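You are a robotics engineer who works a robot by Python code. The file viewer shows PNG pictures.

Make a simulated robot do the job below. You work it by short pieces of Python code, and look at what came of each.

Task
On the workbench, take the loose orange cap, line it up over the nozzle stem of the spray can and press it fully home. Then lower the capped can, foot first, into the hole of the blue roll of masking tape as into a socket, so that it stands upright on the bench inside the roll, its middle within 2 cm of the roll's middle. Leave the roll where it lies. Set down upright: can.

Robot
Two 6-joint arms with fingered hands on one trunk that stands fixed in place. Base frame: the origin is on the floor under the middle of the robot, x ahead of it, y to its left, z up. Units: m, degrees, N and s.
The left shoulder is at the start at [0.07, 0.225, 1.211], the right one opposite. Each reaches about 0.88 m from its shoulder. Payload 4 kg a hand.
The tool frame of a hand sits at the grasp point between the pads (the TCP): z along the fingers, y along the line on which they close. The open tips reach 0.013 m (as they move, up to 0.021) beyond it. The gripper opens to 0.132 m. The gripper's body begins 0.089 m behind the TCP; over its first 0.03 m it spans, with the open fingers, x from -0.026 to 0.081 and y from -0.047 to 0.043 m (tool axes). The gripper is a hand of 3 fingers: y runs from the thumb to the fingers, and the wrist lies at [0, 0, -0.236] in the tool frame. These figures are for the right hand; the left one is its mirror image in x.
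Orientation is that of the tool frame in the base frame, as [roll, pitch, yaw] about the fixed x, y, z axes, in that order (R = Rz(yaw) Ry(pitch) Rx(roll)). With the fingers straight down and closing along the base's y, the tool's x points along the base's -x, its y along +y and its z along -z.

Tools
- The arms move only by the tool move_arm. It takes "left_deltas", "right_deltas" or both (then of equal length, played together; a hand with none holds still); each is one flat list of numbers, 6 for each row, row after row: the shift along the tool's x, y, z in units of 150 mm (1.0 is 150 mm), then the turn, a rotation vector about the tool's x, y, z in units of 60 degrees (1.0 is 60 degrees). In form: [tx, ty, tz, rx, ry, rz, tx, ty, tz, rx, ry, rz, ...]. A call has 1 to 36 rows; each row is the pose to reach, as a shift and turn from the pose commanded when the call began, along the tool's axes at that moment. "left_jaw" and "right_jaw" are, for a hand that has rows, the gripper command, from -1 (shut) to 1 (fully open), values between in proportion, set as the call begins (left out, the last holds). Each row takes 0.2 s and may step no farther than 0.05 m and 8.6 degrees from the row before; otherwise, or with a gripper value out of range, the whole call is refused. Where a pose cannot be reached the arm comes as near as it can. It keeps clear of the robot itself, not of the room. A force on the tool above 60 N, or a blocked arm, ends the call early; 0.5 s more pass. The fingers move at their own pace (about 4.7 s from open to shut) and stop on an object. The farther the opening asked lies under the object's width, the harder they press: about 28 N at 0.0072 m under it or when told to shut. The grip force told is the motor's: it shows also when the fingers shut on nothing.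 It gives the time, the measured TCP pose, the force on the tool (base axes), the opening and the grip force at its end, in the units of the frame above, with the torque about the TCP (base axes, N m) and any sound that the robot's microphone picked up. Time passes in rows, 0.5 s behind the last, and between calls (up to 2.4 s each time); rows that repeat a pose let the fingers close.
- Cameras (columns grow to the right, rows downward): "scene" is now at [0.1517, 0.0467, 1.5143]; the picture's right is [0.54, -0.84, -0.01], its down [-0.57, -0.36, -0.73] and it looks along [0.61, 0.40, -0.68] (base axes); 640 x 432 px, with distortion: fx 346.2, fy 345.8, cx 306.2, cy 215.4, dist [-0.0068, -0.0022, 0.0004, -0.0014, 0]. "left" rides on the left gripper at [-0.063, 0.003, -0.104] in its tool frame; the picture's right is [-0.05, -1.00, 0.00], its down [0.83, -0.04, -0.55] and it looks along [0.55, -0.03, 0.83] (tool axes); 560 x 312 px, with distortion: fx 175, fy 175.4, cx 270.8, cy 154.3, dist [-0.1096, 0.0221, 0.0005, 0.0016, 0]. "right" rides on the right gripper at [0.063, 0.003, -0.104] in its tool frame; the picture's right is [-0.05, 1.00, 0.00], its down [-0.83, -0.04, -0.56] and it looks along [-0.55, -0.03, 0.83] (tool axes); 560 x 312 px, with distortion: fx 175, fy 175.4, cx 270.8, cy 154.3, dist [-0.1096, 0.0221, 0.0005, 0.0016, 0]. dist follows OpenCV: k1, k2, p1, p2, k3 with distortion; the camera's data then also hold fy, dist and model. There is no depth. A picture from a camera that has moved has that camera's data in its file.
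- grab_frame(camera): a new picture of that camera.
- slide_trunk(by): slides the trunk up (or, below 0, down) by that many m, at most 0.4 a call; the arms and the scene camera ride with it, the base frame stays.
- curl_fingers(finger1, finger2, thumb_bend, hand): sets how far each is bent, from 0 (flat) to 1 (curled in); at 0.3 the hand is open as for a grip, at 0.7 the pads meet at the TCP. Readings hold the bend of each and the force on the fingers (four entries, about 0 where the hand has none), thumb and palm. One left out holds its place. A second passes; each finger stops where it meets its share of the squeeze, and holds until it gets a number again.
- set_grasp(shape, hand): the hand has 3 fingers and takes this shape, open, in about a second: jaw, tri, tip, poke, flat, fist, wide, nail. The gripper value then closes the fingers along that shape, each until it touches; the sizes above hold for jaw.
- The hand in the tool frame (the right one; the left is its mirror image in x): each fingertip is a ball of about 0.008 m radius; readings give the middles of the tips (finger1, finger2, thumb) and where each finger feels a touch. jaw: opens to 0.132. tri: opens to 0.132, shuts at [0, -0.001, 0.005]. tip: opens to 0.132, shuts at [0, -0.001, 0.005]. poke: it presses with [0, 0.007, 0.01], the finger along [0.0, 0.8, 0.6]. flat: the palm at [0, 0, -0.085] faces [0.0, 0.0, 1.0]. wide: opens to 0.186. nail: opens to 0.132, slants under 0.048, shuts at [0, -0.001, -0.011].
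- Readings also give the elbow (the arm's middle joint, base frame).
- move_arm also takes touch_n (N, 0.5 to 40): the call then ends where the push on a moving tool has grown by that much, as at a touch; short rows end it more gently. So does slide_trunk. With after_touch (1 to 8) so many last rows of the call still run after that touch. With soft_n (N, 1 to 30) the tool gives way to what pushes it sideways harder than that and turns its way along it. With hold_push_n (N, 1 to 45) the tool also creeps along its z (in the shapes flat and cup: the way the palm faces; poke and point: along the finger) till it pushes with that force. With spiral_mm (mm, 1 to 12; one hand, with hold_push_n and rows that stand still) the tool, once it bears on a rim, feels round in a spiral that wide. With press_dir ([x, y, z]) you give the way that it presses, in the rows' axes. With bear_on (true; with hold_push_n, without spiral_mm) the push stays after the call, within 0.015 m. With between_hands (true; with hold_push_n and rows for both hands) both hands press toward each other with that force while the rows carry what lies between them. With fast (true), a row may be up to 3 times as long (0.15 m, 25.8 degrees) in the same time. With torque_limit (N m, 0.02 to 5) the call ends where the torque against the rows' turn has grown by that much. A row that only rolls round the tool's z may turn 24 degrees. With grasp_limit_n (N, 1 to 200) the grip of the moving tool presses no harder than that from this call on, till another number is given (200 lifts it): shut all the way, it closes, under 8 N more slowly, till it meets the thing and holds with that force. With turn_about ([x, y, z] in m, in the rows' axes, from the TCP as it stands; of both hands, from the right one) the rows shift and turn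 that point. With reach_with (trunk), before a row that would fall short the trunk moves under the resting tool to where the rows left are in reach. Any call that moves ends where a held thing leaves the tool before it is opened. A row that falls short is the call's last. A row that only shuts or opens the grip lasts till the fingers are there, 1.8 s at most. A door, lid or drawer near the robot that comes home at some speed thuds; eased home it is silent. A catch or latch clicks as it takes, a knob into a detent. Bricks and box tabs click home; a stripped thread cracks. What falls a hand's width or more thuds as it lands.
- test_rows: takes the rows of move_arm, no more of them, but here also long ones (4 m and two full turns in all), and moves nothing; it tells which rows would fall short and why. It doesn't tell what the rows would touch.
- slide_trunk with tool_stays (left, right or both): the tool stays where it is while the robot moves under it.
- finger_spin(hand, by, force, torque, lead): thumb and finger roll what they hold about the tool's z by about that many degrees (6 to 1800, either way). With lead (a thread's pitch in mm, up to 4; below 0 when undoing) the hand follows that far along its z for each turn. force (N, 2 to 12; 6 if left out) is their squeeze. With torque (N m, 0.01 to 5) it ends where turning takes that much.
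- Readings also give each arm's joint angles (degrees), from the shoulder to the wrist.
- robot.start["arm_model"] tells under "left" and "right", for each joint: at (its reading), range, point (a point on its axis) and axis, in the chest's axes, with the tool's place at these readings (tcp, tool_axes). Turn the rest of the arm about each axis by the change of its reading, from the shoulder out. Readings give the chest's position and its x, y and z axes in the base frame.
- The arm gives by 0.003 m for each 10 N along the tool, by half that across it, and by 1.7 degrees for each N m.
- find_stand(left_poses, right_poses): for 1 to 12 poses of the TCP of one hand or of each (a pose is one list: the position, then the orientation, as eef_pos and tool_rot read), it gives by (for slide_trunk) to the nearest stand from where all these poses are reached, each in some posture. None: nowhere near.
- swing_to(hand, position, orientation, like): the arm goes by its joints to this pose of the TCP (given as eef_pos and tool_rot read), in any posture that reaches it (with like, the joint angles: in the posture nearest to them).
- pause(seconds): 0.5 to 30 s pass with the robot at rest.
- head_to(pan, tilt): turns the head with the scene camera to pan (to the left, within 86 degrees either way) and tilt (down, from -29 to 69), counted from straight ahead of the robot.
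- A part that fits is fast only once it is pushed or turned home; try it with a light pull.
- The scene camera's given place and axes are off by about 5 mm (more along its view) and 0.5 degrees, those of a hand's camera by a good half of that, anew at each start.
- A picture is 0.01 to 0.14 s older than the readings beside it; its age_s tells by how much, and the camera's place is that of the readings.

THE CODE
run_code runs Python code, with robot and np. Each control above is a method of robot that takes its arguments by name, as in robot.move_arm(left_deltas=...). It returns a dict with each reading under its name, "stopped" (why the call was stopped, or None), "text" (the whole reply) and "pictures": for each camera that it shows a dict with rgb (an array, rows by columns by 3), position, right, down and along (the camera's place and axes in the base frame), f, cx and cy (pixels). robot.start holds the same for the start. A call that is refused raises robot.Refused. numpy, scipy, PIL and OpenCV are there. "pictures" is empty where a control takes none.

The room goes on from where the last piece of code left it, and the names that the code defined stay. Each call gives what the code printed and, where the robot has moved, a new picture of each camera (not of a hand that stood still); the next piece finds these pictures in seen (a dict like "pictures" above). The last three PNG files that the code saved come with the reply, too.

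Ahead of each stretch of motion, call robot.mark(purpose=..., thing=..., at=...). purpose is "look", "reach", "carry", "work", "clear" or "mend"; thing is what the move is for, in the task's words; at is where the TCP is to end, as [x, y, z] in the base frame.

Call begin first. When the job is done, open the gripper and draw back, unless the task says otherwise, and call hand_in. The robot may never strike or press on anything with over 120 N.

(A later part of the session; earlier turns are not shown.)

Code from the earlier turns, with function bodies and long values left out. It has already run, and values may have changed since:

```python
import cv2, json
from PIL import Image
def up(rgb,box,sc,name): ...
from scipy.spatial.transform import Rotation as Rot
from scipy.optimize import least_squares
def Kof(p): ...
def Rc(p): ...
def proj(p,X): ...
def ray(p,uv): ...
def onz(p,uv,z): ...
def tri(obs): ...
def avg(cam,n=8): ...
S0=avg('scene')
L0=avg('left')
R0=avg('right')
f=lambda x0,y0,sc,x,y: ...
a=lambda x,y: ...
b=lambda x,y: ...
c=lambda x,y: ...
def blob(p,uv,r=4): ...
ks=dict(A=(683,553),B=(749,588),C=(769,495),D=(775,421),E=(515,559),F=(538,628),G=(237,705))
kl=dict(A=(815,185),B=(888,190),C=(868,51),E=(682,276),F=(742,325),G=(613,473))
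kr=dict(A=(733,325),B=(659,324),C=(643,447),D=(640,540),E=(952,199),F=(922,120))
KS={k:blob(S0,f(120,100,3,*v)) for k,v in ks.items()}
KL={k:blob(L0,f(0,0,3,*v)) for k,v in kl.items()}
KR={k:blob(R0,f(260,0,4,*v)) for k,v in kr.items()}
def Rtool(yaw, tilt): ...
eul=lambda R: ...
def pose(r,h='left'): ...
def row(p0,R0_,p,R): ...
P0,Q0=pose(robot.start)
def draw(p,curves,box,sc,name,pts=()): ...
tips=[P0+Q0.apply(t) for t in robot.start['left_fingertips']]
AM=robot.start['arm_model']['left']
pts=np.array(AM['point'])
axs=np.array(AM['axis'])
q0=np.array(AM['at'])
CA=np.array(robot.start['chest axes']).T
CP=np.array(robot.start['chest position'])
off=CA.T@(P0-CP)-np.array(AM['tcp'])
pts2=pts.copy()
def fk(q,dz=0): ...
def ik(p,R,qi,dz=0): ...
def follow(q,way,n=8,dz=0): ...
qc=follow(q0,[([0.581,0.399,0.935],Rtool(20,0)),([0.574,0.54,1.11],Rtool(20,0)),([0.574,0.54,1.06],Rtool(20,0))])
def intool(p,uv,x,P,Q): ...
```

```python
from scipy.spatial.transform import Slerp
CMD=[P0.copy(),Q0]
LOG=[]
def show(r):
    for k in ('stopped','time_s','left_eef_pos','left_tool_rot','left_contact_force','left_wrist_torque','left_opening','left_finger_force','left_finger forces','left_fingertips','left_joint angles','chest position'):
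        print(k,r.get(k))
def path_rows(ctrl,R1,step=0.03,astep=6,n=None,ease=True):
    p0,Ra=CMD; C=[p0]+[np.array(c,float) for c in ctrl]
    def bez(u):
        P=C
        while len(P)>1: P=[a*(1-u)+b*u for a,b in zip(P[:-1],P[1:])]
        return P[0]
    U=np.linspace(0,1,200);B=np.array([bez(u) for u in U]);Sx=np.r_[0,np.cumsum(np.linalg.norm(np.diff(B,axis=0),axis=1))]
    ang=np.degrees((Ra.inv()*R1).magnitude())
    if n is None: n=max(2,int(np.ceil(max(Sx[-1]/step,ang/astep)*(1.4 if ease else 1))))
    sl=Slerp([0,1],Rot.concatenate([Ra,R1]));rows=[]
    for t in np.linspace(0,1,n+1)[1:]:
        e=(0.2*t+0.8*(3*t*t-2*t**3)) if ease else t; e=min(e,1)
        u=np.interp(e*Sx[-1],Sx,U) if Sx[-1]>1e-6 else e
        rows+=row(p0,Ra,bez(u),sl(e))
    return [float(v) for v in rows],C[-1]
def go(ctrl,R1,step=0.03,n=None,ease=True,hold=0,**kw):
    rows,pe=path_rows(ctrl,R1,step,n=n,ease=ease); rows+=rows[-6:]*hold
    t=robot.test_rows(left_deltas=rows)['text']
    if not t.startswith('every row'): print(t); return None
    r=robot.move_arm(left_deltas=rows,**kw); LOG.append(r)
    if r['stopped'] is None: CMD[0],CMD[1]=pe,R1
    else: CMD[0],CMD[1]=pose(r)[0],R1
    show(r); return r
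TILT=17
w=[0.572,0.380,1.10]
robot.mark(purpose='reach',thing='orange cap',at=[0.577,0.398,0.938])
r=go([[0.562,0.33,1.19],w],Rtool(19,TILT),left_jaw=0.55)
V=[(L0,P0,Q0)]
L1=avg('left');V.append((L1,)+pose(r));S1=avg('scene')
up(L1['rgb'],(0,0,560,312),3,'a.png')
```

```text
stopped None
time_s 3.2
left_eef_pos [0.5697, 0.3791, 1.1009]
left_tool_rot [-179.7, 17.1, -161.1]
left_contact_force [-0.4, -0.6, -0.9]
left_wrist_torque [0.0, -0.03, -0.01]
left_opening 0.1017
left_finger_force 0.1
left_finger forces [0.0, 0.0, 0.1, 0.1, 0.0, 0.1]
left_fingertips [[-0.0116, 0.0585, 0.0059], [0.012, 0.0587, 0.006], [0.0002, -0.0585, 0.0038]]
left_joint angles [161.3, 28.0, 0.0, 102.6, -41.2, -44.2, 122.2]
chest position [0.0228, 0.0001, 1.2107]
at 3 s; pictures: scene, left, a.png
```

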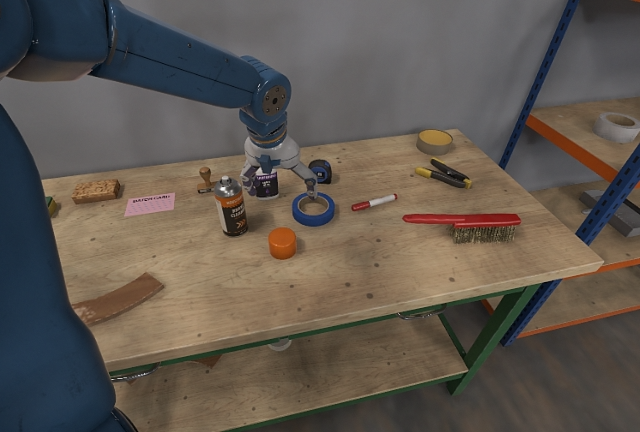

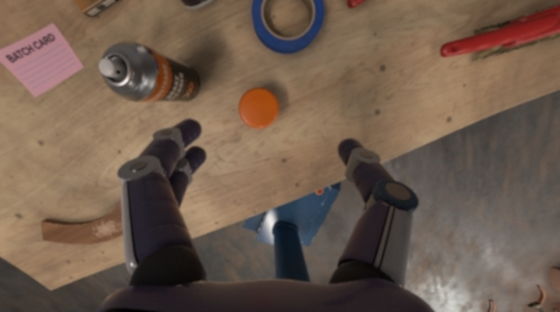

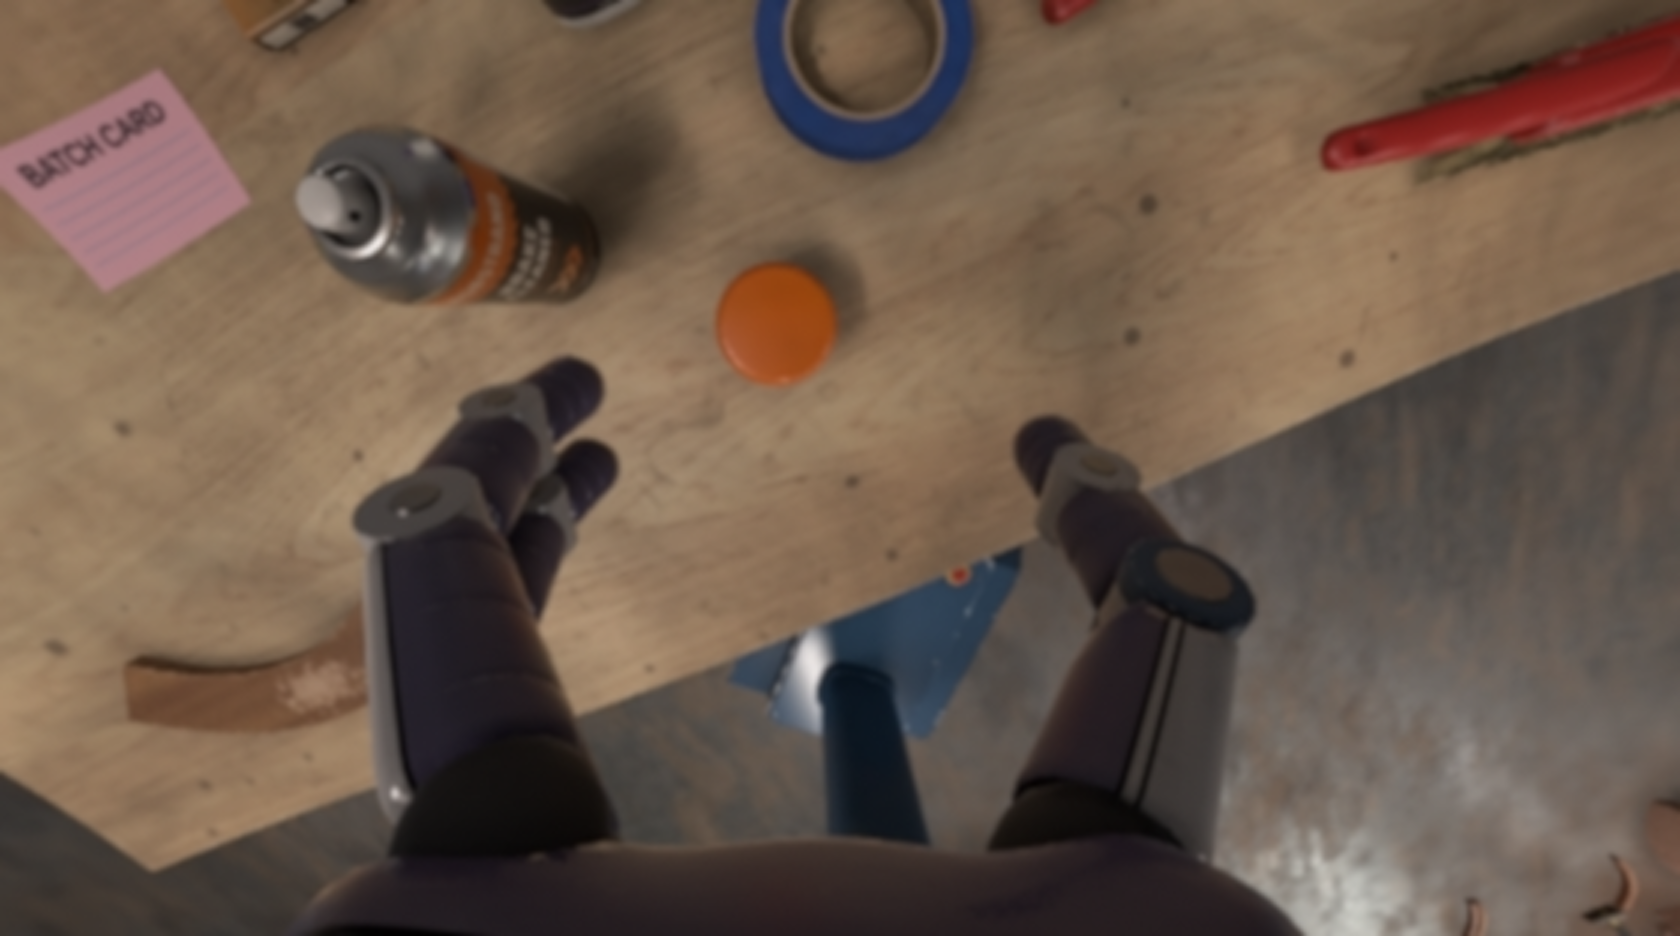

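```python
from scipy import ndimage as ndi
def corr(p,x):
    # x: shift (camera axes, m), rotvec (camera axes, rad)
    q=dict(p);M=Rc(p);q['position']=p['position']+M.T@x[:3]
    M2=(M.T@Rot.from_rotvec(x[3:6]).as_matrix()).T;q['right'],q['down'],q['along']=M2;return q
GX=np.arange(0.15,1.0,0.001);GY=np.arange(-0.1,0.95,0.001)
def rect(p,z):
    X,Y=np.meshgrid(GX,GY);P=np.c_[X.ravel(),Y.ravel(),np.full(X.size,z)]
    c=(P-p['position'])@Rc(p).T;x=c[:,0]/c[:,2];y=c[:,1]/c[:,2];r2=x*x+y*y;k1,k2,p1,p2,_=p['dist'];g=1+k1*r2+k2*r2*r2
    u=(p['f']*(x*g+2*p1*x*y+p2*(r2+2*x*x))+p['cx']).reshape(X.shape).astype(np.float32);v=(p['fy']*(y*g+p1*(r2+2*y*y)+2*p2*x*y)+p['cy']).reshape(X.shape).astype(np.float32)
    u[(c[:,2]<0.02).reshape(X.shape)]=-100
    im=cv2.remap(p['rgb'].astype(np.float32),u,v,cv2.INTER_CUBIC)
    R_,G_,B_=im[...,0]+1e-3,im[...,1],im[...,2]
    m=(R_>70)&(G_/R_>0.72)&(G_/R_<0.92)&(B_/R_>0.5)&(B_/R_<0.76)
    m=ndi.binary_erosion(ndi.binary_closing(m,iterations=5),iterations=4)
    g=np.log(im.mean(2).clip(5));hp=ndi.gaussian_filter(g,1.5)-ndi.gaussian_filter(g,6)
    return hp.astype(np.float32),m
def matches(pa,pb,z,W=22,S=12,th=0.75):
    A,ma=rect(pa,z);B,mb=rect(pb,z);out=[]
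    for i in range(W+S,len(GY)-W-S,22):
        for j in range(W+S,len(GX)-W-S,22):
            if GX[j]+GY[i]<0.72: continue
            if not(ma[i-W:i+W+1,j-W:j+W+1].all() and mb[i-W:i+W+1,j-W:j+W+1].all()): continue
            c=cv2.matchTemplate(B[i-W-S:i+W+S+1,j-W-S:j+W+S+1],A[i-W:i+W+1,j-W:j+W+1],cv2.TM_CCOEFF_NORMED)
            y,x=np.unravel_index(c.argmax(),c.shape)
            if c.max()<th or min(x,y)<1 or max(x,y)>2*S-1: continue
            n=c[y-1:y+2,x-1:x+2].astype(float);gr=np.array([n[1,2]-n[1,0],n[2,1]-n[0,1]])/2
            H=np.array([[n[1,2]+n[1,0]-2*n[1,1],(n[2,2]+n[0,0]-n[0,2]-n[2,0])/4],[0,n[2,1]+n[0,1]-2*n[1,1]]]);H[1,0]=H[0,1]
            if np.linalg.eigvalsh(-H)[0]<0.012: continue
            d=-np.linalg.solve(H,gr)+[x-S,y-S]
            out.append((proj(pa,[GX[j],GY[i],z])[0],proj(pb,[GX[j]+d[0]*.001,GY[i]+d[1]*.001,z])[0]))
    return np.array(out)
def rays(p,UV):
    n=cv2.undistortPointsIter(np.array(UV,float).reshape(-1,1,2),Kof(p),np.array(p['dist'],float),None,None,(3,100,1e-10)).reshape(-1,2)
    d=np.c_[n,np.ones(len(n))]@Rc(p);return d/np.linalg.norm(d,axis=1)[:,None]
def onzs(p,UV,z):
    d=rays(p,UV);return p['position']+d*((z-p['position'][2])/d[:,2])[:,None]
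IM={'S0':S0,'S1':S1,'L0':L0,'L1':L1,'R0':R0}
XC={'S':np.zeros(6),'L':np.zeros(6),'R':np.zeros(6)};ZB=0.898
cam=lambda k:corr(IM[k],XC[k[0]])
MT={}
for a_,b_ in (('L0','L1'),('S1','L1'),('S1','L0'),('S1','R0'),('L1','R0')):
    MT[a_,b_]=matches(cam(a_),cam(b_),ZB);print(a_,b_,len(MT[a_,b_]))
def BA(extra=None):
    global ZB
    def e(x):
        X={'S':x[:6],'L':x[6:12],'R':x[12:18]};z=x[18];o=[]
        for (a_,b_),m in MT.items():
            if len(m): o.append(((onzs(corr(IM[a_],X[a_[0]]),m[:,0],z)-onzs(corr(IM[b_],X[b_[0]]),m[:,1],z))[:,:2]/0.0008).ravel())
        o.append(x[:6]/[.004,.004,.006,.007,.007,.007]);o.append(x[6:18]/np.tile([.0022,.0022,.003,.004,.004,.004],2))
        if extra: o.append(extra(X))
        return np.concatenate(o)
    r=least_squares(e,np.r_[XC['S'],XC['L'],XC['R'],ZB],loss='soft_l1',x_scale=0.003)
    XC['S'],XC['L'],XC['R'],ZB=r.x[:6],r.x[6:12],r.x[12:18],r.x[18]
    sd=np.sqrt(np.diag(np.linalg.inv(r.jac.T@r.jac)))
    print((r.x*1000).round(1),(sd*1000).round(1),np.median(np.abs(r.fun)))
BA()
up(L1['rgb'],(85,25,215,115),10,'a.png');up(S1['rgb'],(200,165,270,245),14,'b.png')
```

```text
L0 L1 158
S1 L1 243
S1 L0 189
S1 R0 85
L1 R0 73
[-1.640e+01  6.300e+00 -6.400e+00  8.300e+00  1.310e+01 -1.400e+00
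 -1.500e+00  5.800e+00 -3.000e-01 -2.700e+00  2.500e+00  1.400e+01
 -2.000e+00 -1.000e+01 -9.400e+00 -7.800e+00 -3.900e+00  6.500e+00
  8.991e+02] [2.  1.3 1.9 0.8 1.5 1.1 1.8 1.1 1.8 0.8 0.6 1.6 1.8 2.2 1.9 1.3 1.8 1.5
 2. ] 0.3914368219810199
at 3 s; pictures: a.png, b.png
```

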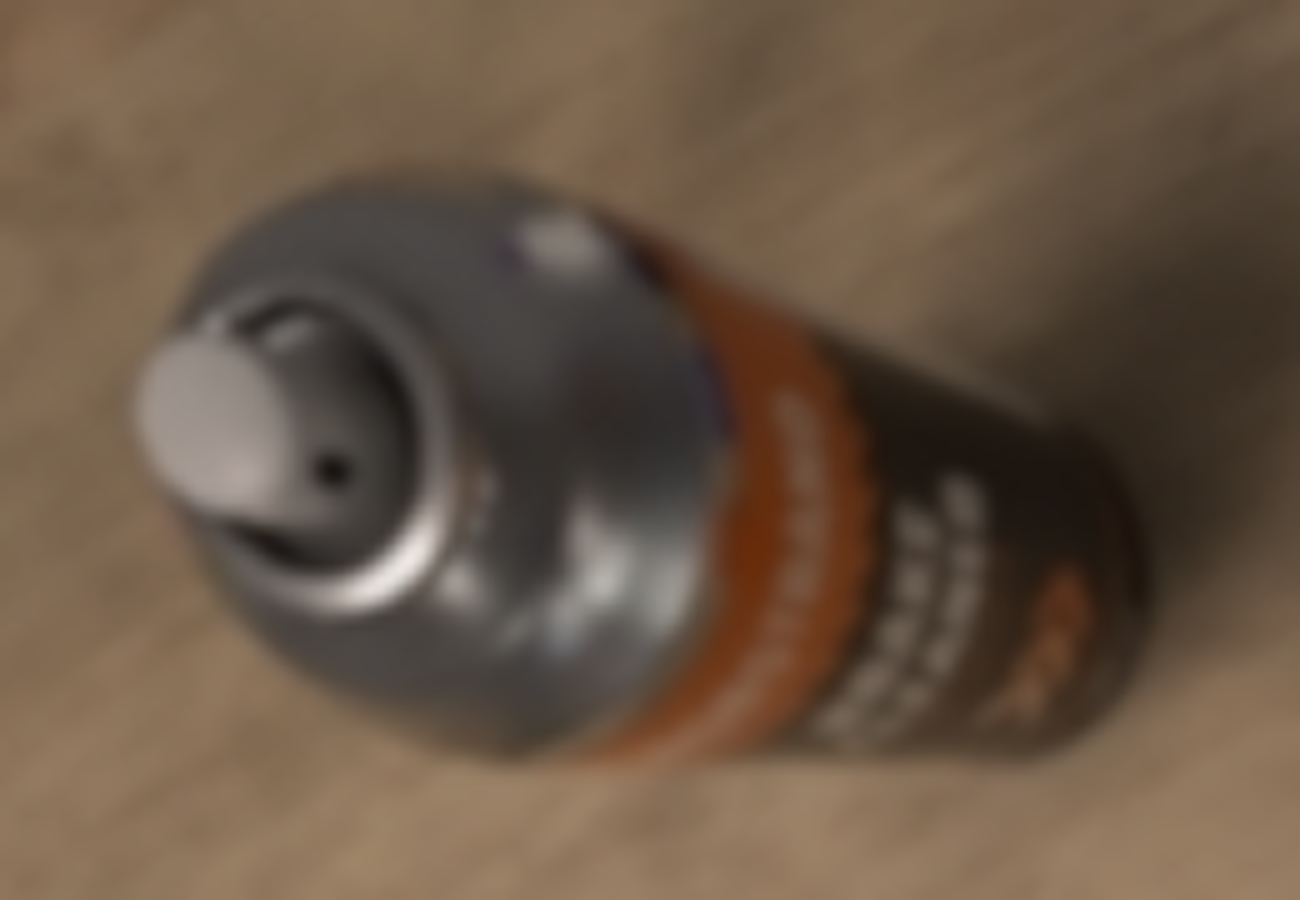

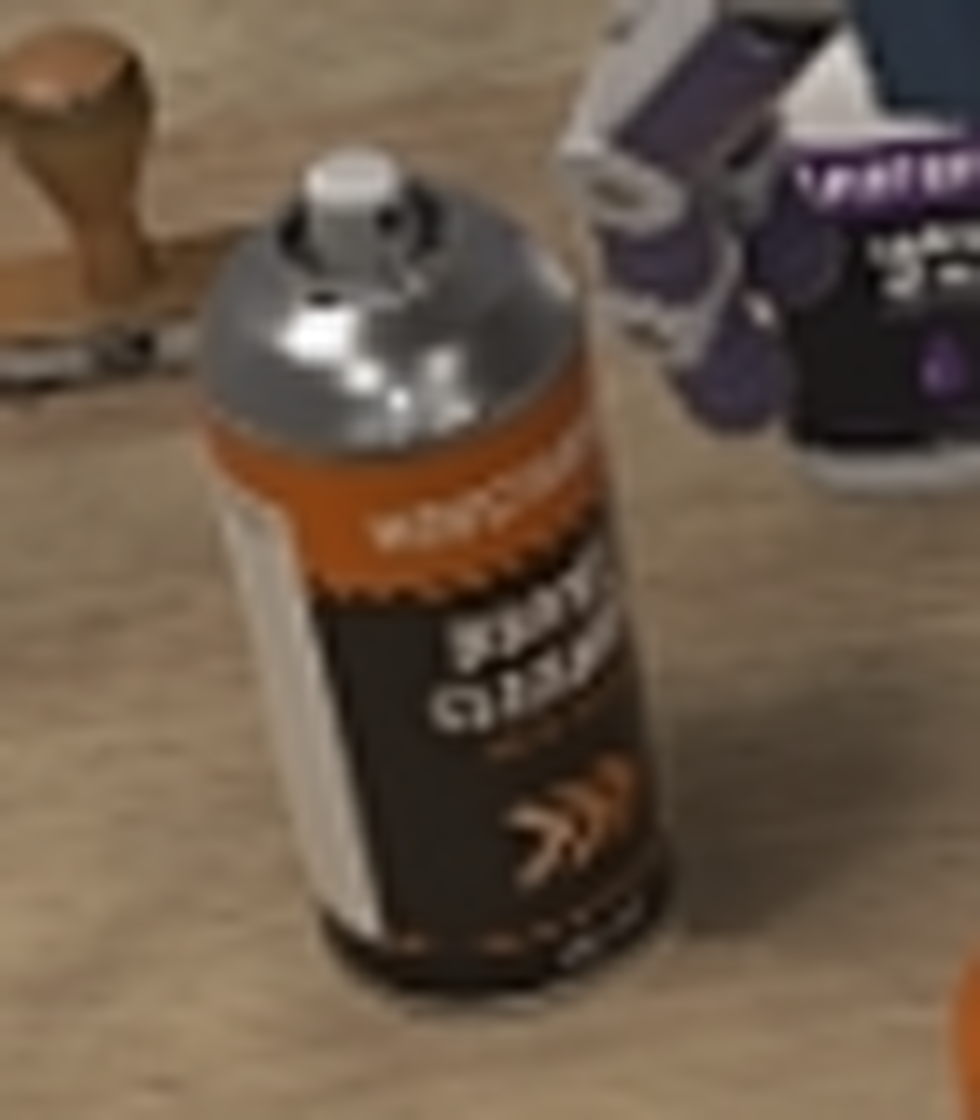

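```python
r1=LOG[0];P1,Q1=pose(r1)
tips1=[P1+Q1.apply(t) for t in r1['left_fingertips']]
def ballsil(p,c,rad,n=24):
    d=c-p['position'];D=np.linalg.norm(d);d/=D;u=np.cross(d,[0.3,0.2,1]);u/=np.linalg.norm(u);v=np.cross(d,u);t=np.linspace(0,2*np.pi,n,endpoint=False)
    return c-d*rad*rad/D+rad*np.sqrt(1-(rad/D)**2)*(np.outer(np.cos(t),u)+np.outer(np.sin(t),v))
draw(S1,[ballsil(S1,t,.008) for t in tips1],(235,160,335,210),14,'a.png',tips1)
draw(L1,[ballsil(L1,t,.008) for t in tips1],(160,105,380,185),7,'b.png',tips1)
draw(S0,[ballsil(S0,t,.008) for t in tips],(295,145,415,210),12,'c.png',tips)
for p,P,Q in V: print(Q.inv().apply(p['position']-P).round(4),(Q.inv().apply(Rc(p))).round(4).ravel())
```

```text
[-0.0616  0.004  -0.1044] [-0.0517 -0.9987 -0.0013  0.8313 -0.0424 -0.5543  0.5535 -0.0297  0.8323]
[-0.0629  0.0056 -0.1054] [-0.054  -0.9985  0.0014  0.8302 -0.0457 -0.5556  0.5549 -0.0288  0.8314]
at 3 s; pictures: a.png, b.png, c.png
```

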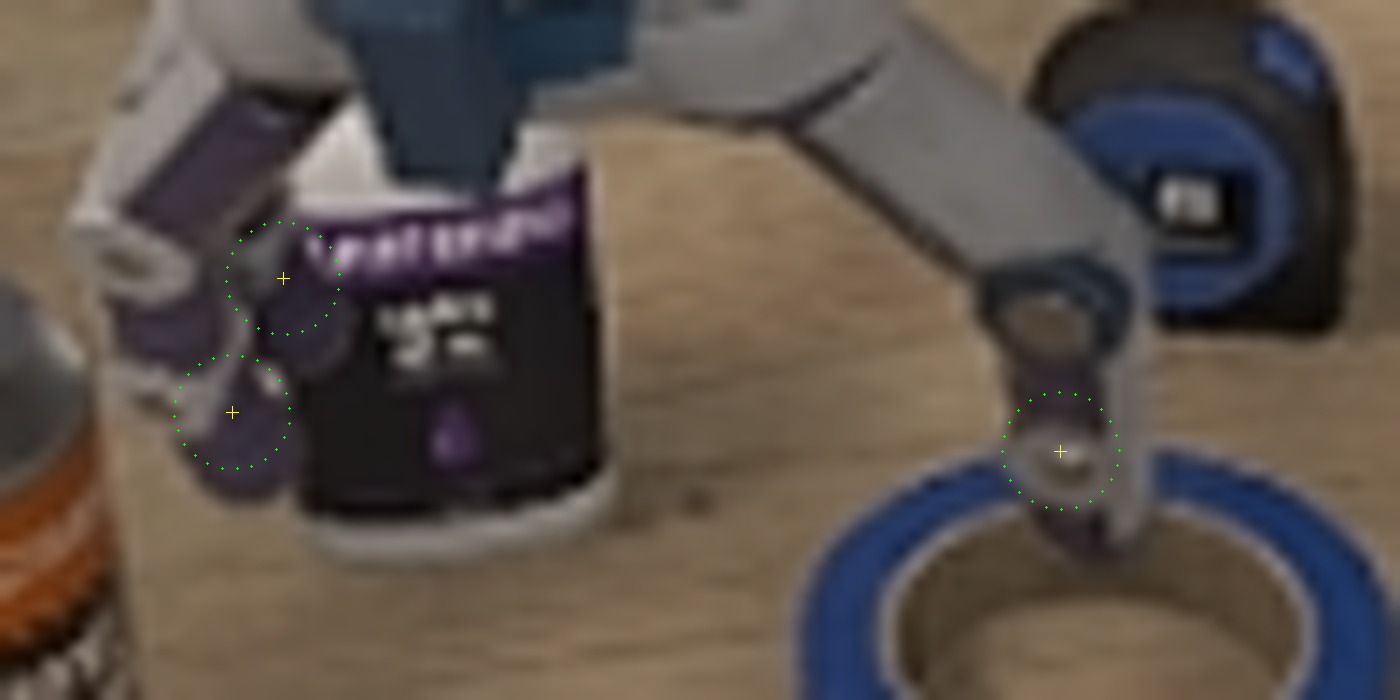

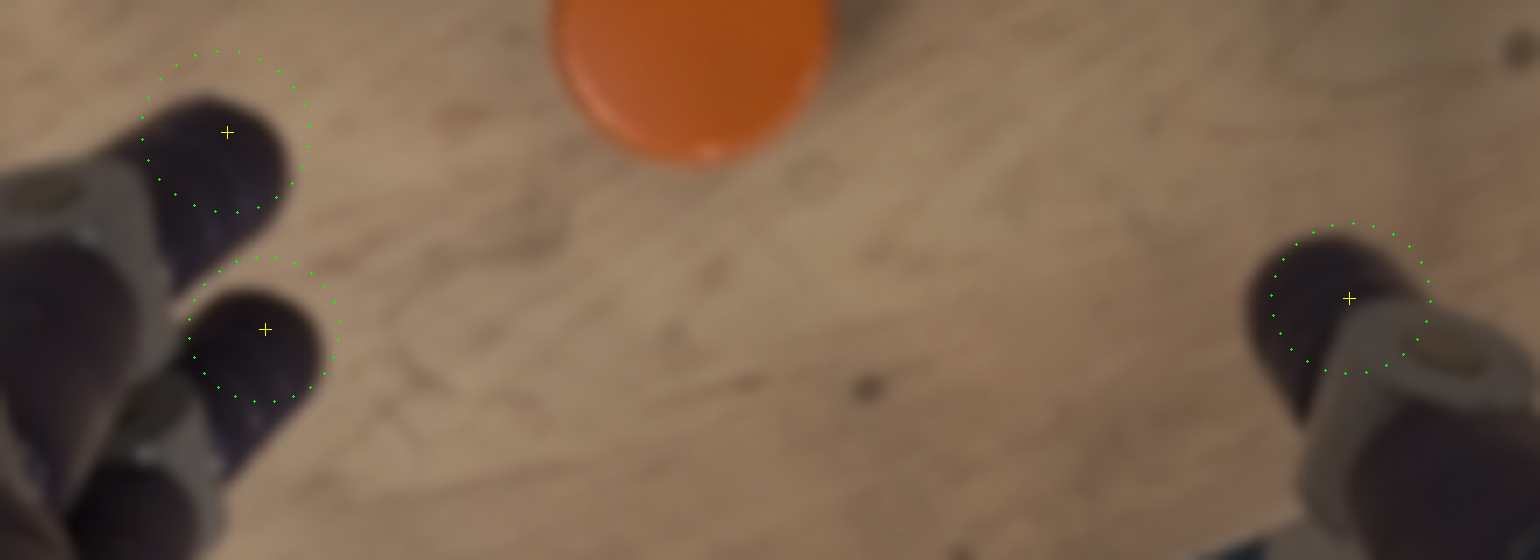

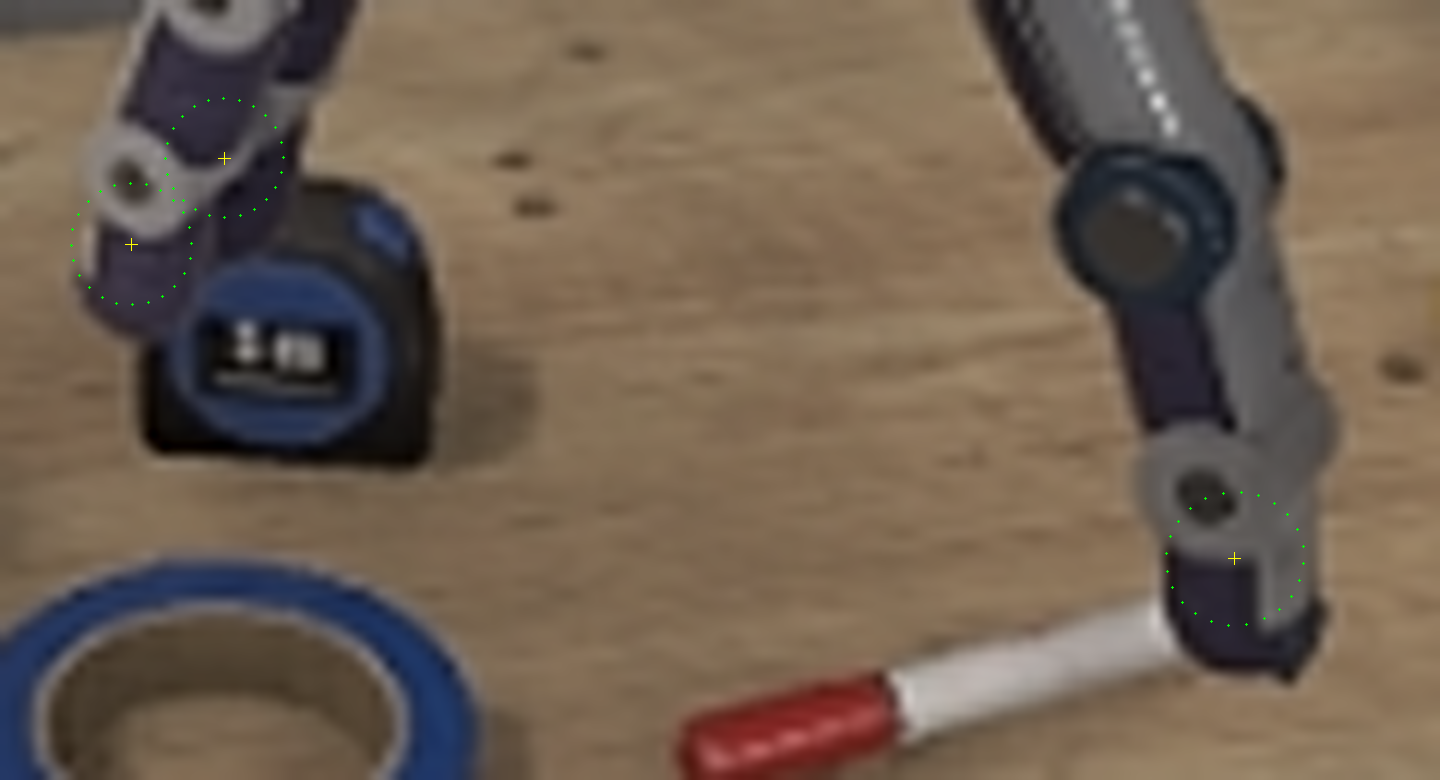

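```python
OC=np.array([-0.063,0.003,-0.104]);MC=Rot.concatenate([Q.inv()*Rot.from_matrix(Rc(p).T) for p,P,Q in V]).mean()
def tcp_from_cam(p):
    Q=Rot.from_matrix(Rc(p).T)*MC.inv();return p['position']-Q.apply(OC),Q
for p,P,Q in V: a_,b_=tcp_from_cam(p);print(a_.round(4),eul(b_).round(2),P)
TIPS={'L0':np.array(robot.start['left_fingertips']),'L1':np.array(r1['left_fingertips'])}
for t in TIPS.values(): t[:,0]=[-.012,.012,0]
TOBS=[('S1','L1',0,f(235,160,14,300,320)),('S1','L1',1,f(235,160,14,244,448)),('S1','L1',2,f(235,160,14,1088,500)),
('S0','L0',1,f(295,145,12,140,280)),('S0','L0',2,f(295,145,12,1240,605)),
('L1','L1',0,f(160,105,7,207,178)),('L1','L1',1,f(160,105,7,250,358)),('L1','L1',2,f(160,105,7,1326,311))]
PT={'noz':[('S1',f(200,165,14,353,181)),('L1',f(85,25,10,213,421)),('L0',b(143,424))]}
XP={};XI={k:np.zeros(3) for k in 'SLR'}
def camx(k,XC,XP,XI):
    p=dict(IM[k])
    if k in XP: p=corr(p,XP[k])
    p=corr(p,XC[k[0]]);i=XI[k[0]]
    p['f']*=1+i[0];p['fy']*=1+i[0];p['cx']+=i[1]*p['f'];p['cy']+=i[2]*p['f'];return p
cam=lambda k:camx(k,XC,XP,XI)
hand=lambda k,XP_=None:tcp_from_cam(corr(IM[k],(XP_ or XP)[k]))
def BA(sm=0.0012,si=0.002):
    global ZB
    LK=[k for k in IM if k[0]=='L']
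    def un(x): return {'S':x[:6],'L':x[6:12],'R':x[12:18]},{k:x[28+6*i:34+6*i] for i,k in enumerate(LK)},{'S':x[19:22],'L':x[22:25],'R':x[25:28]}
    def e(x,v=False):
        X,Y,I=un(x);z=x[18];o=[];C={k:camx(k,X,Y,I) for k in IM}
        for (a_,b_),m in MT.items():
            if len(m):
                d=(onzs(C[a_],m[:,0],z)-onzs(C[b_],m[:,1],z))[:,:2];o.append((d/(sm*(3 if 'R' in b_ else 1))).ravel())
                if v: print(a_,b_,len(d),(np.median(np.abs(d),0)*1e3).round(2))
        for k,h,i,uv in TOBS:
            P,Q=hand(h,Y);d=proj(C[k],P+Q.apply(TIPS[h][i]))[0]-uv;o.append(d/(0.7 if k[0]=='S' else 1.0))
            if v: print(k,i,d.round(1),end='; ')
        for n,ob in PT.items():
            A=np.zeros((3,3));bb=np.zeros(3)
            for k,uv in ob:
                d=ray(C[k],uv);M=np.eye(3)-np.outer(d,d);A+=M;bb+=M@C[k]['position']
            Xp=np.linalg.solve(A,bb);ds=[proj(C[k],Xp)[0]-uv for k,uv in ob];o+=[d/0.5 for d in ds]
            if v: print(n,Xp.round(4),np.round(ds,1).tolist())
        o=np.concatenate(o);o=np.sign(o)*np.sqrt(2*(np.sqrt(1+o*o)-1))
        return np.r_[o,x[:6]/[.004,.004,.006,.007,.007,.007],x[6:18]/np.tile([.0022,.0022,.003,.004,.004,.004],2),x[19:28]/si,x[28:]/np.tile([.0007]*3+[.0017]*3,len(LK))]
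    x0=np.r_[XC['S'],XC['L'],XC['R'],ZB,XI['S'],XI['L'],XI['R'],np.concatenate([XP.get(k,np.zeros(6)) for k in LK])]
    r=least_squares(e,x0,x_scale=0.003,diff_step=None,max_nfev=40)
    X,Y,I=un(r.x);XC.update(X);XP.update(Y);XI.update(I);ZB=r.x[18];e(r.x,True)
    np.set_printoptions(suppress=True,linewidth=160)
    print('ZB',ZB);[print(k,(v*1e3).round(1)) for D in (XC,XP,XI) for k,v in D.items()]
BA()
```

```text
[0.5464 0.2253 1.2056] [-1.7993e+02 -5.0000e-02  1.7994e+02] [0.5477 0.2244 1.2052]
[0.5683 0.3815 1.1022] [-179.75   17.05 -161.03] [0.5697 0.3791 1.1009]
L0 L1 158 [0.18 0.14]
S1 L1 243 [0.13 0.1 ]
S1 L0 189 [0.18 0.15]
S1 R0 85 [0.23 0.26]
L1 R0 73 [0.21 0.33]
S1 0 [ 0.  -0.5]; S1 1 [ 0.3 -0. ]; S1 2 [-1.  -0.7]; S0 1 [ 0.3 -0.1]; S0 2 [ 0.1 -0.5]; L1 0 [ 0.8 -2.3]; L1 1 [ 0.4 -0.4]; L1 2 [-1.6  0.8]; noz [0.5774 0.5482 1.0589] [[-0.1, -0.1], [0.1, -0.1], [0.2, 0.1]]
ZB 0.899352525639987
S [-1.7 -1.3 -1.5  6.2 -1.7 -3.3]
L [ 0.1 -1.7 -4.   1.3 -1.4  5.6]
R [ 0.9  0.5  0.9 -4.3  3.   0.9]
L0 [-1.   0.2 -0.4 -0.2  1.2 -2.1]
L1 [ 1.   0.4  0.6 -0.  -1.5  2.6]
S [-0.1  1.6  0.2]
L [-0.3  0.2 -1.7]
R [-0.4 -1.  -0.5]
at 3 s; pictures: none, as the robot has not moved
```

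```python
from scipy.spatial import ConvexHull
def circ(c,r,n=90,R=None):
    t=np.linspace(0,2*np.pi,n,endpoint=False);X=np.c_[r*np.cos(t),r*np.sin(t),0*t]
    return np.array(c)+(X if R is None else R.apply(X))
def hull(p,X):
    uv=proj(p,X);return uv[ConvexHull(uv).vertices]
def sdist(H,E):
    e=np.roll(H,-1,0)-H;n=np.c_[e[:,1],-e[:,0]];n/=np.linalg.norm(n,axis=1)[:,None]
    return (E@n.T-(H*n).sum(1)).max(1)
def samp(im,UV): return np.stack([ndi.map_coordinates(im[...,c].astype(float),[UV[:,1],UV[:,0]],order=1,mode='nearest') for c in range(3)],1)
def edges(p,H,ok,w=4,sp=1.5):
    Hc=np.r_[H,H[:1]];s=np.r_[0,np.cumsum(np.linalg.norm(np.diff(Hc,axis=0),axis=1))];at=lambda u:np.array([np.interp(u%s[-1],s,Hc[:,i]) for i in (0,1)])
    E=[];T=np.arange(-w,w+.01,.25);h_,w_=p['rgb'].shape[:2];im=p['rgb'].astype(np.float32)
    for u in np.arange(0,s[-1],sp):
        c=at(u);t=at(u+1)-at(u-1);n=np.array([t[1],-t[0]])/np.linalg.norm(t)
        if not(w<c[0]<w_-w-1 and w<c[1]<h_-w-1): continue
        UV=(c+np.outer(T,n)).astype(np.float32);v=cv2.remap(im,UV[None,:,0],UV[None,:,1],cv2.INTER_LINEAR)[0];ci,co=v[:4].mean(0),v[-4:].mean(0)
        if not ok(ci,co): continue
        g=(v-ci)@(co-ci)/((co-ci)@(co-ci));k=np.where((g[:-1]<.5)&(g[1:]>=.5))[0]
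        if len(k)!=1: continue
        k=k[0];E.append(c+n*(T[k]+.25*(.5-g[k])/(g[k+1]-g[k])))
    return np.array(E).reshape(-1,2)
isor=lambda c:c[2]/(c[0]+1)<0.36 and c[1]/(c[0]+1)<0.58 and c[0]>45
isbl=lambda c:c[2]>c[0]*1.3
def fitsil(model,x0,keys,ok,it=3,prior=None,w=4):
    x=np.array(x0,float);C={k:cam(k) for k in keys}
    for _ in range(it):
        E={k:edges(C[k],hull(C[k],model(x,k)),ok,w=(w if k[0]!='S' else w*0.7)) for k in keys}
        def e(y): return np.concatenate([sdist(hull(C[k],model(y,k)),E[k])/0.3 for k in keys if len(E[k])]+([prior(y)] if prior else []))
        r=least_squares(e,x,loss='soft_l1',x_scale=0.002);x=r.x
    print(x.round(4),{k:(len(E[k]),np.abs(sdist(hull(C[k],model(x,k)),E[k])).mean().round(2) if len(E[k]) else 0) for k in keys});return x
capm=lambda x,k=None:np.r_[circ([x[0],x[1],ZB],x[2]),circ([x[0],x[1],ZB+x[3]-.003],x[2]),circ([x[0],x[1],ZB+x[3]],x[2]-.002)]
print(tri([(cam('S1'),a(645,746)),(cam('L0'),b(903,342)),(cam('L1'),f(0,0,3,776,324))]))
CAP=fitsil(capm,[0.583,0.403,0.031,0.045],['S1','L0','L1'],lambda i,o:isor(i) and not isor(o))
rollm=lambda x,k=None:np.r_[circ([x[0],x[1],ZB],x[2]),circ([x[0],x[1],ZB+x[3]],x[2])]
ROLL=fitsil(rollm,[0.733,0.408,0.055,0.026],['S0','L0','L1','R0'],lambda i,o:isbl(i) and o[0]>o[2]*1.2)
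# inner rim of the roll
for k,ps in (('S0',[a(762,527),a(864,462),a(968,527),a(864,594)]),('L1',[f(0,0,3,*u) for u in ((793,35),(864,113),(937,35),(815,93),(915,92))])):
    X=onzs(cam(k),ps,ZB+ROLL[3]);print(k,np.linalg.norm(X[:,:2]-ROLL[:2],axis=1).round(4))
CAN=np.array([0.5774,0.5482])
cc=lambda:[circ([*CAN,z],r_,60) for z,r_ in ((ZB,.029),(1.023,.029),(1.0589,.007),(1.045,.0135))]
draw(cam('L1'),cc(),(85,25,215,115),10,'a.png');draw(cam('S1'),cc()+[capm(CAP),rollm(ROLL)],(200,165,345,265),10,'b.png')
```

```text
(array([0.58530634, 0.40442756, 0.94239967]), [array([0.1, 0.1]), array([-0.2,  0.2]), array([ 0.1, -0.2])])
[0.5839 0.4047 0.0313 0.0455] {'S1': (66, np.float64(0.16)), 'L0': (67, np.float64(0.31)), 'L1': (81, np.float64(0.19))}
[0.7376 0.415  0.0561 0.0245] {'S0': (84, np.float64(0.12)), 'L0': (0, 0), 'L1': (92, np.float64(0.07)), 'R0': (62, np.float64(0.15))}
S0 [0.0382 0.0376 0.0392 0.0387]
L1 [0.0365 0.0381 0.0372 0.0381 0.038 ]
at 3 s; pictures: a.png, b.png
```

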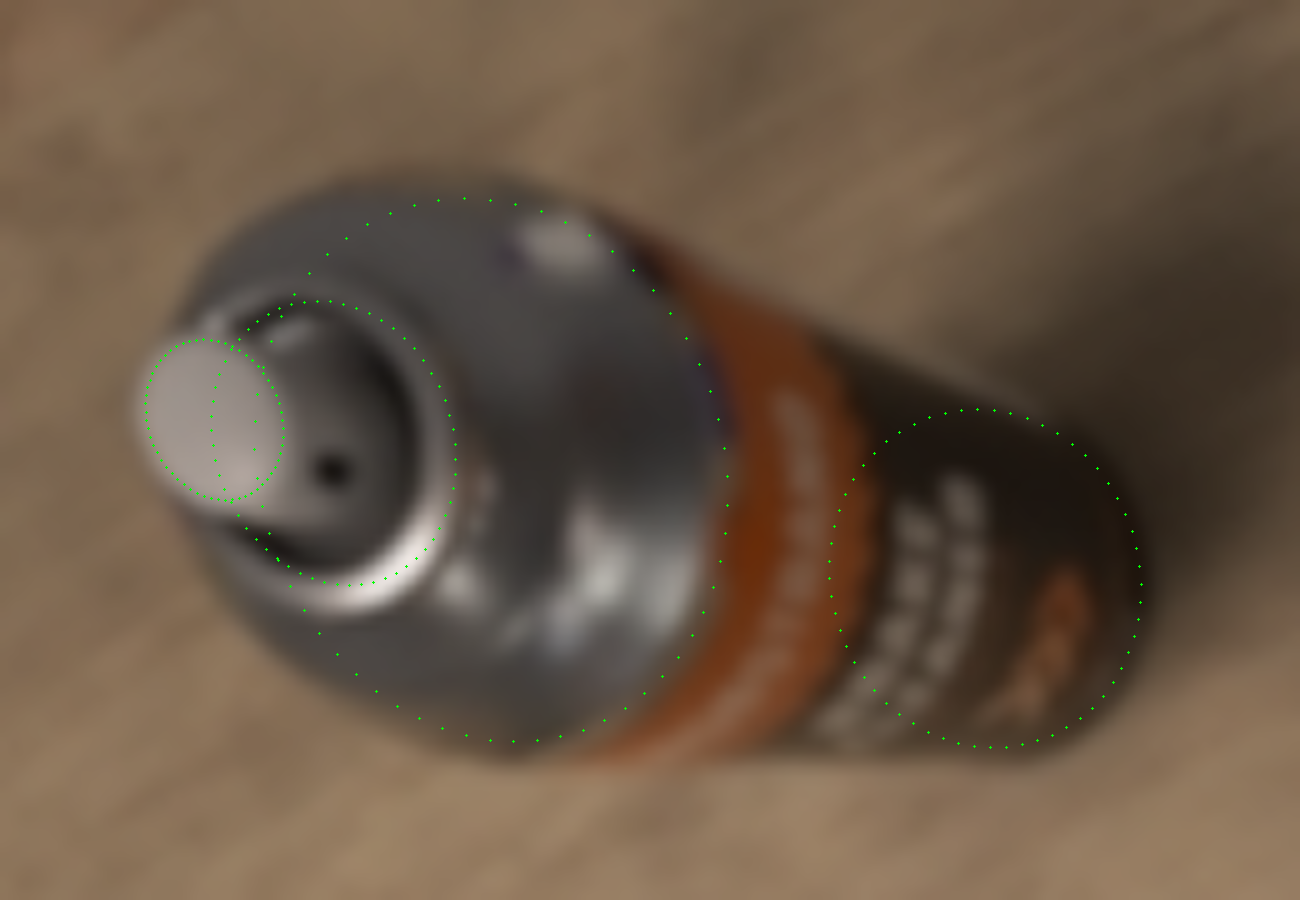

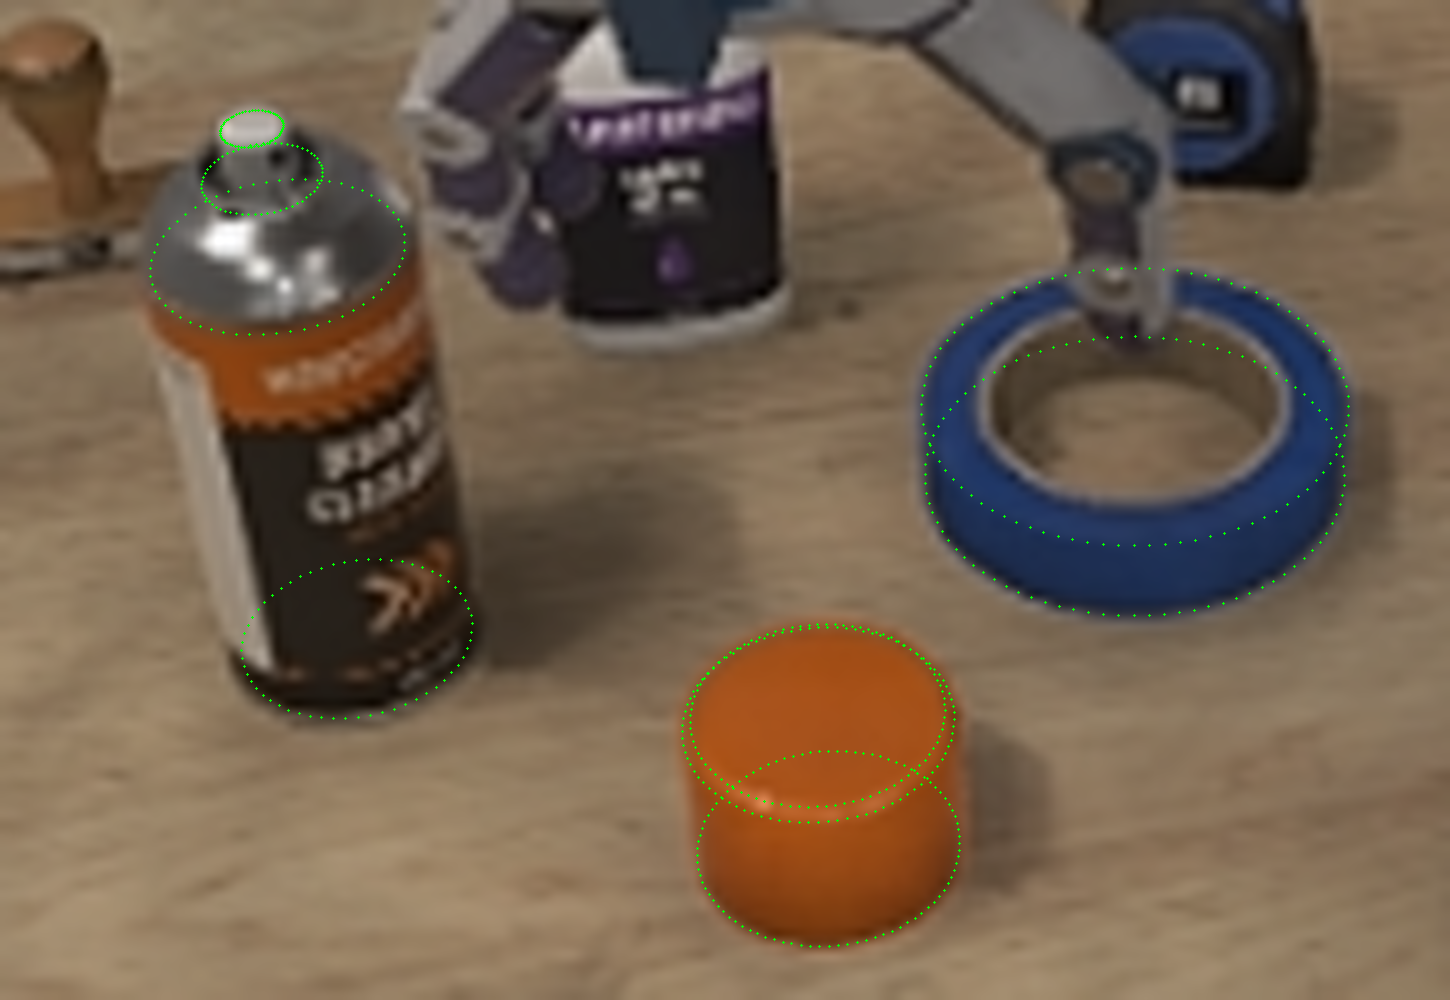

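```python
print([hand(k)[0].round(4) for k in ('L0','L1')])
for z in (1.09,1.05,1.01): print(robot.test_rows(left_deltas=row(*CMD,[0.739,0.415,z],Rtool(17,TILT)))['text'][:120])
QG=Rtool(19,TILT)
BIAS=np.array([0.002,-0.0003,-0.001])   # my commanded minus true
G=np.array([CAP[0],CAP[1],ZB+0.028])-QG.apply([0,0.001,0.005]);print(G)
robot.mark(purpose='reach',thing='orange cap',at=G.round(4).tolist())
r=go([G+BIAS+[-0.002,-0.002,0.10],G+BIAS+[0,0,0.04]],QG)
def snap(n,r):
    IM['L%d'%n]=avg('left');IM['S%d'%n]=avg('scene');XP['L%d'%n]=np.zeros(6)
    t=np.array(r['left_fingertips']);t[:,0]=[-.012,.012,0];TIPS['L%d'%n]=t
snap(2,r)
up(IM['L2']['rgb'],(0,0,560,312),3,'a.png')
```

```text
[array([0.5465, 0.2262, 1.206 ]), array([0.5681, 0.3805, 1.1017])]
every row is in reach
left fingertips at the last pose, as now bent (base frame): [[0.732, 0.476, 1.088], [0.71, 0.469, 
every row is in reach
left fingertips at the last pose, as now bent (base frame): [[0.732, 0.476, 1.048], [0.71, 0.469, 
every row is in reach
left fingertips at the last pose, as now bent (base frame): [[0.732, 0.476, 1.008], [0.71, 0.469, 
[0.58283872 0.40332426 0.93213405]
stopped None
time_s 5.8
left_eef_pos [0.5831, 0.4045, 0.9714]
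left_tool_rot [-180.0, 16.8, -161.0]
left_contact_force [0.1, 0.2, 0.9]
left_wrist_torque [0.0, -0.01, 0.01]
left_opening 0.1017
left_finger_force 0.1
left_finger forces [0.0, 0.1, 0.1, 0.0, 0.0, 0.0]
left_fingertips [[-0.0116, 0.0585, 0.0059], [0.012, 0.0587, 0.006], [0.0002, -0.0585, 0.0038]]
left_joint angles [144.5, 32.9, 0.0, 101.2, -53.8, -30.2, 129.9]
chest position [0.0231, -0.0001, 1.2107]
at 6 s; pictures: scene, left, a.png
```

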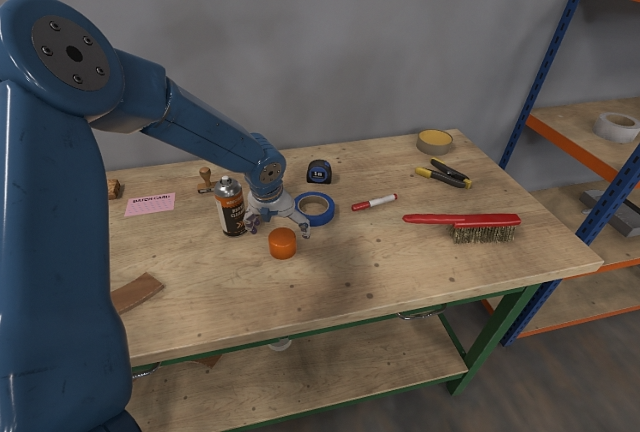

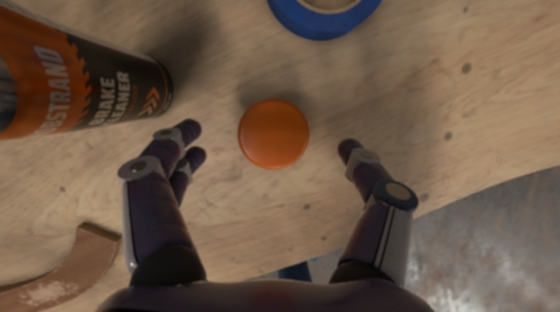

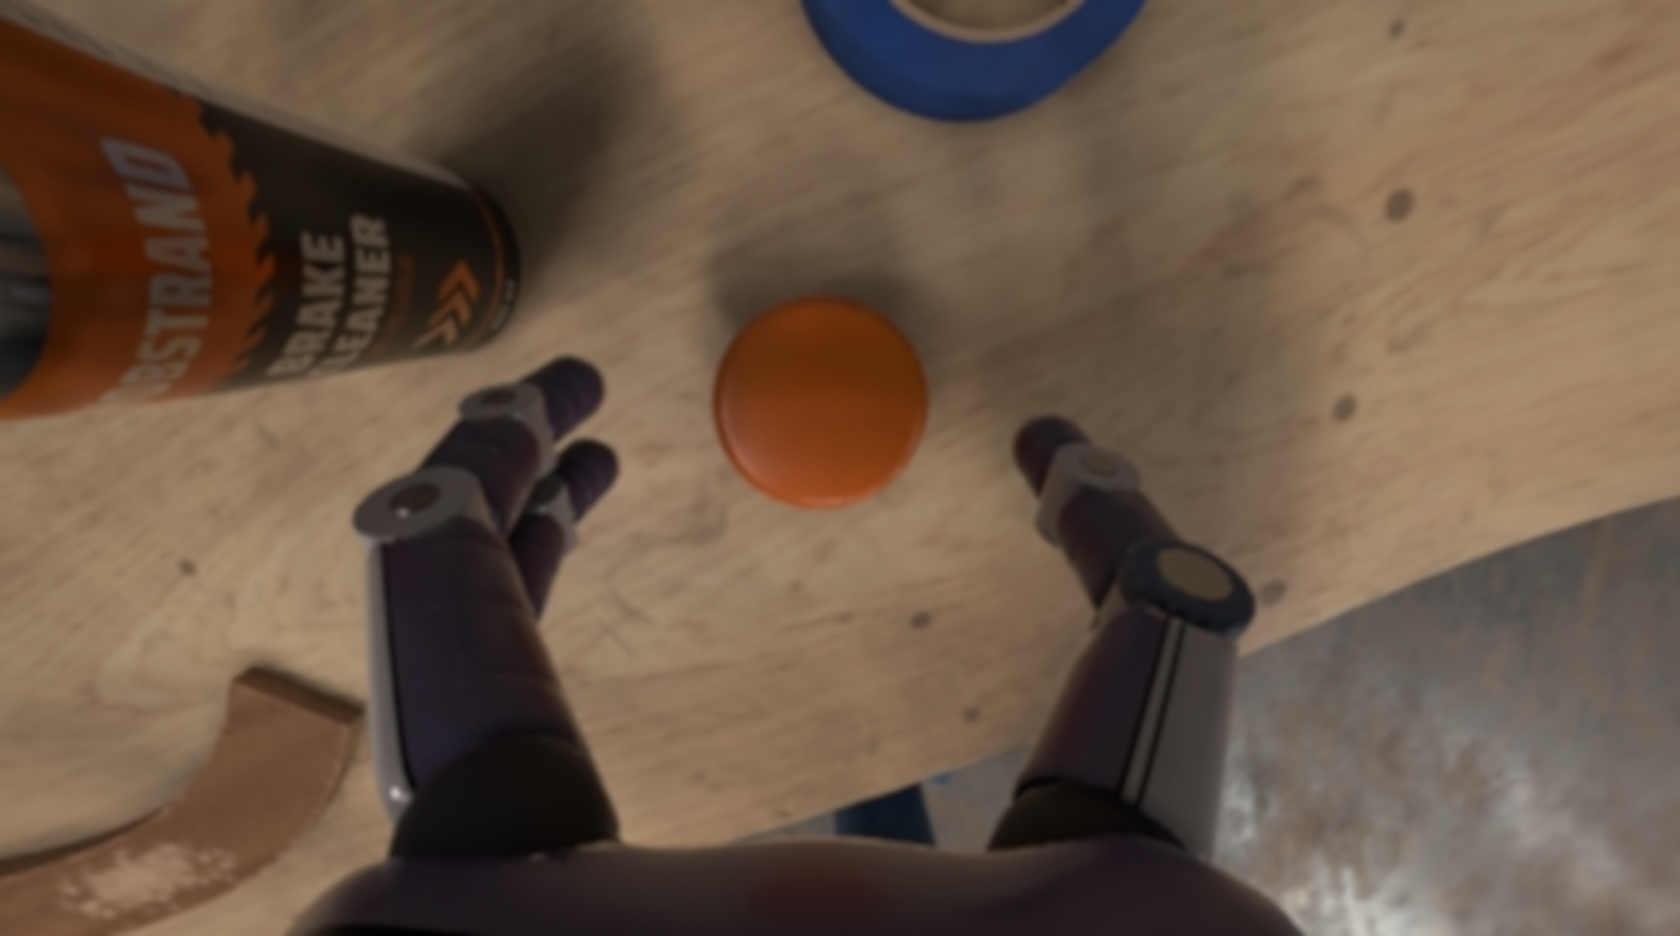

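```python
for a_,b_ in (('L1','L2'),('S2','L2')):
    MT[a_,b_]=matches(cam(a_),cam(b_),ZB)
BA()
okor=lambda i,o:isor(i) and not isor(o)
CAP=fitsil(capm,CAP,['S1','L0','L1','L2'],okor)
P2,Q2=hand('L2');print(P2.round(4),eul(Q2).round(2),CMD[0].round(4),(CMD[0]-P2).round(4))
draw(cam('L2'),[capm(CAP)],(220,85,330,185),9,'a.png')
```

```text
L0 L1 158 [0.16 0.13]
S1 L1 243 [0.12 0.1 ]
S1 L0 189 [0.18 0.14]
S1 R0 85 [0.24 0.25]
L1 R0 73 [0.2  0.34]
L1 L2 108 [0.15 0.14]
S2 L2 110 [0.12 0.11]
S1 0 [ 0.  -0.5]; S1 1 [0.3 0.1]; S1 2 [-0.9 -0.7]; S0 1 [ 0.2 -0.1]; S0 2 [ 0.1 -0.5]; L1 0 [ 0.8 -2.2]; L1 1 [ 0.5 -0.3]; L1 2 [-1.5  0.8]; noz [0.5783 0.5477 1.059 ] [[-0.1, -0.1], [0.1, -0.1], [0.2, 0.1]]
ZB 0.8995154985636947
S [-2.1 -1.4 -0.7  6.7 -0.1 -2.3]
L [ 0.2 -1.7 -3.9  1.8 -2.   6.1]
R [ 1.   0.5  1.  -4.1  2.5  2. ]
L0 [-0.7 -0.1 -0.6 -0.1  1.  -1.3]
L1 [ 1.5 -0.1  0.5  0.  -1.2  3.7]
L2 [-0.8  0.7  0.1 -0.  -0.3 -1.7]
S [-0.2  1.9  0.1]
L [-0.3  0.1 -1.6]
R [-0.4 -1.  -0.5]
[0.5851 0.4043 0.0315 0.0451] {'S1': (66, np.float64(0.14)), 'L0': (67, np.float64(0.31)), 'L1': (84, np.float64(0.25)), 'L2': (133, np.float64(0.24))}
[0.5805 0.405  0.9715] [-179.85   16.68 -160.94] [0.5848 0.403  0.9711] [ 0.0044 -0.002  -0.0003]
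at 6 s; pictures: a.png
```

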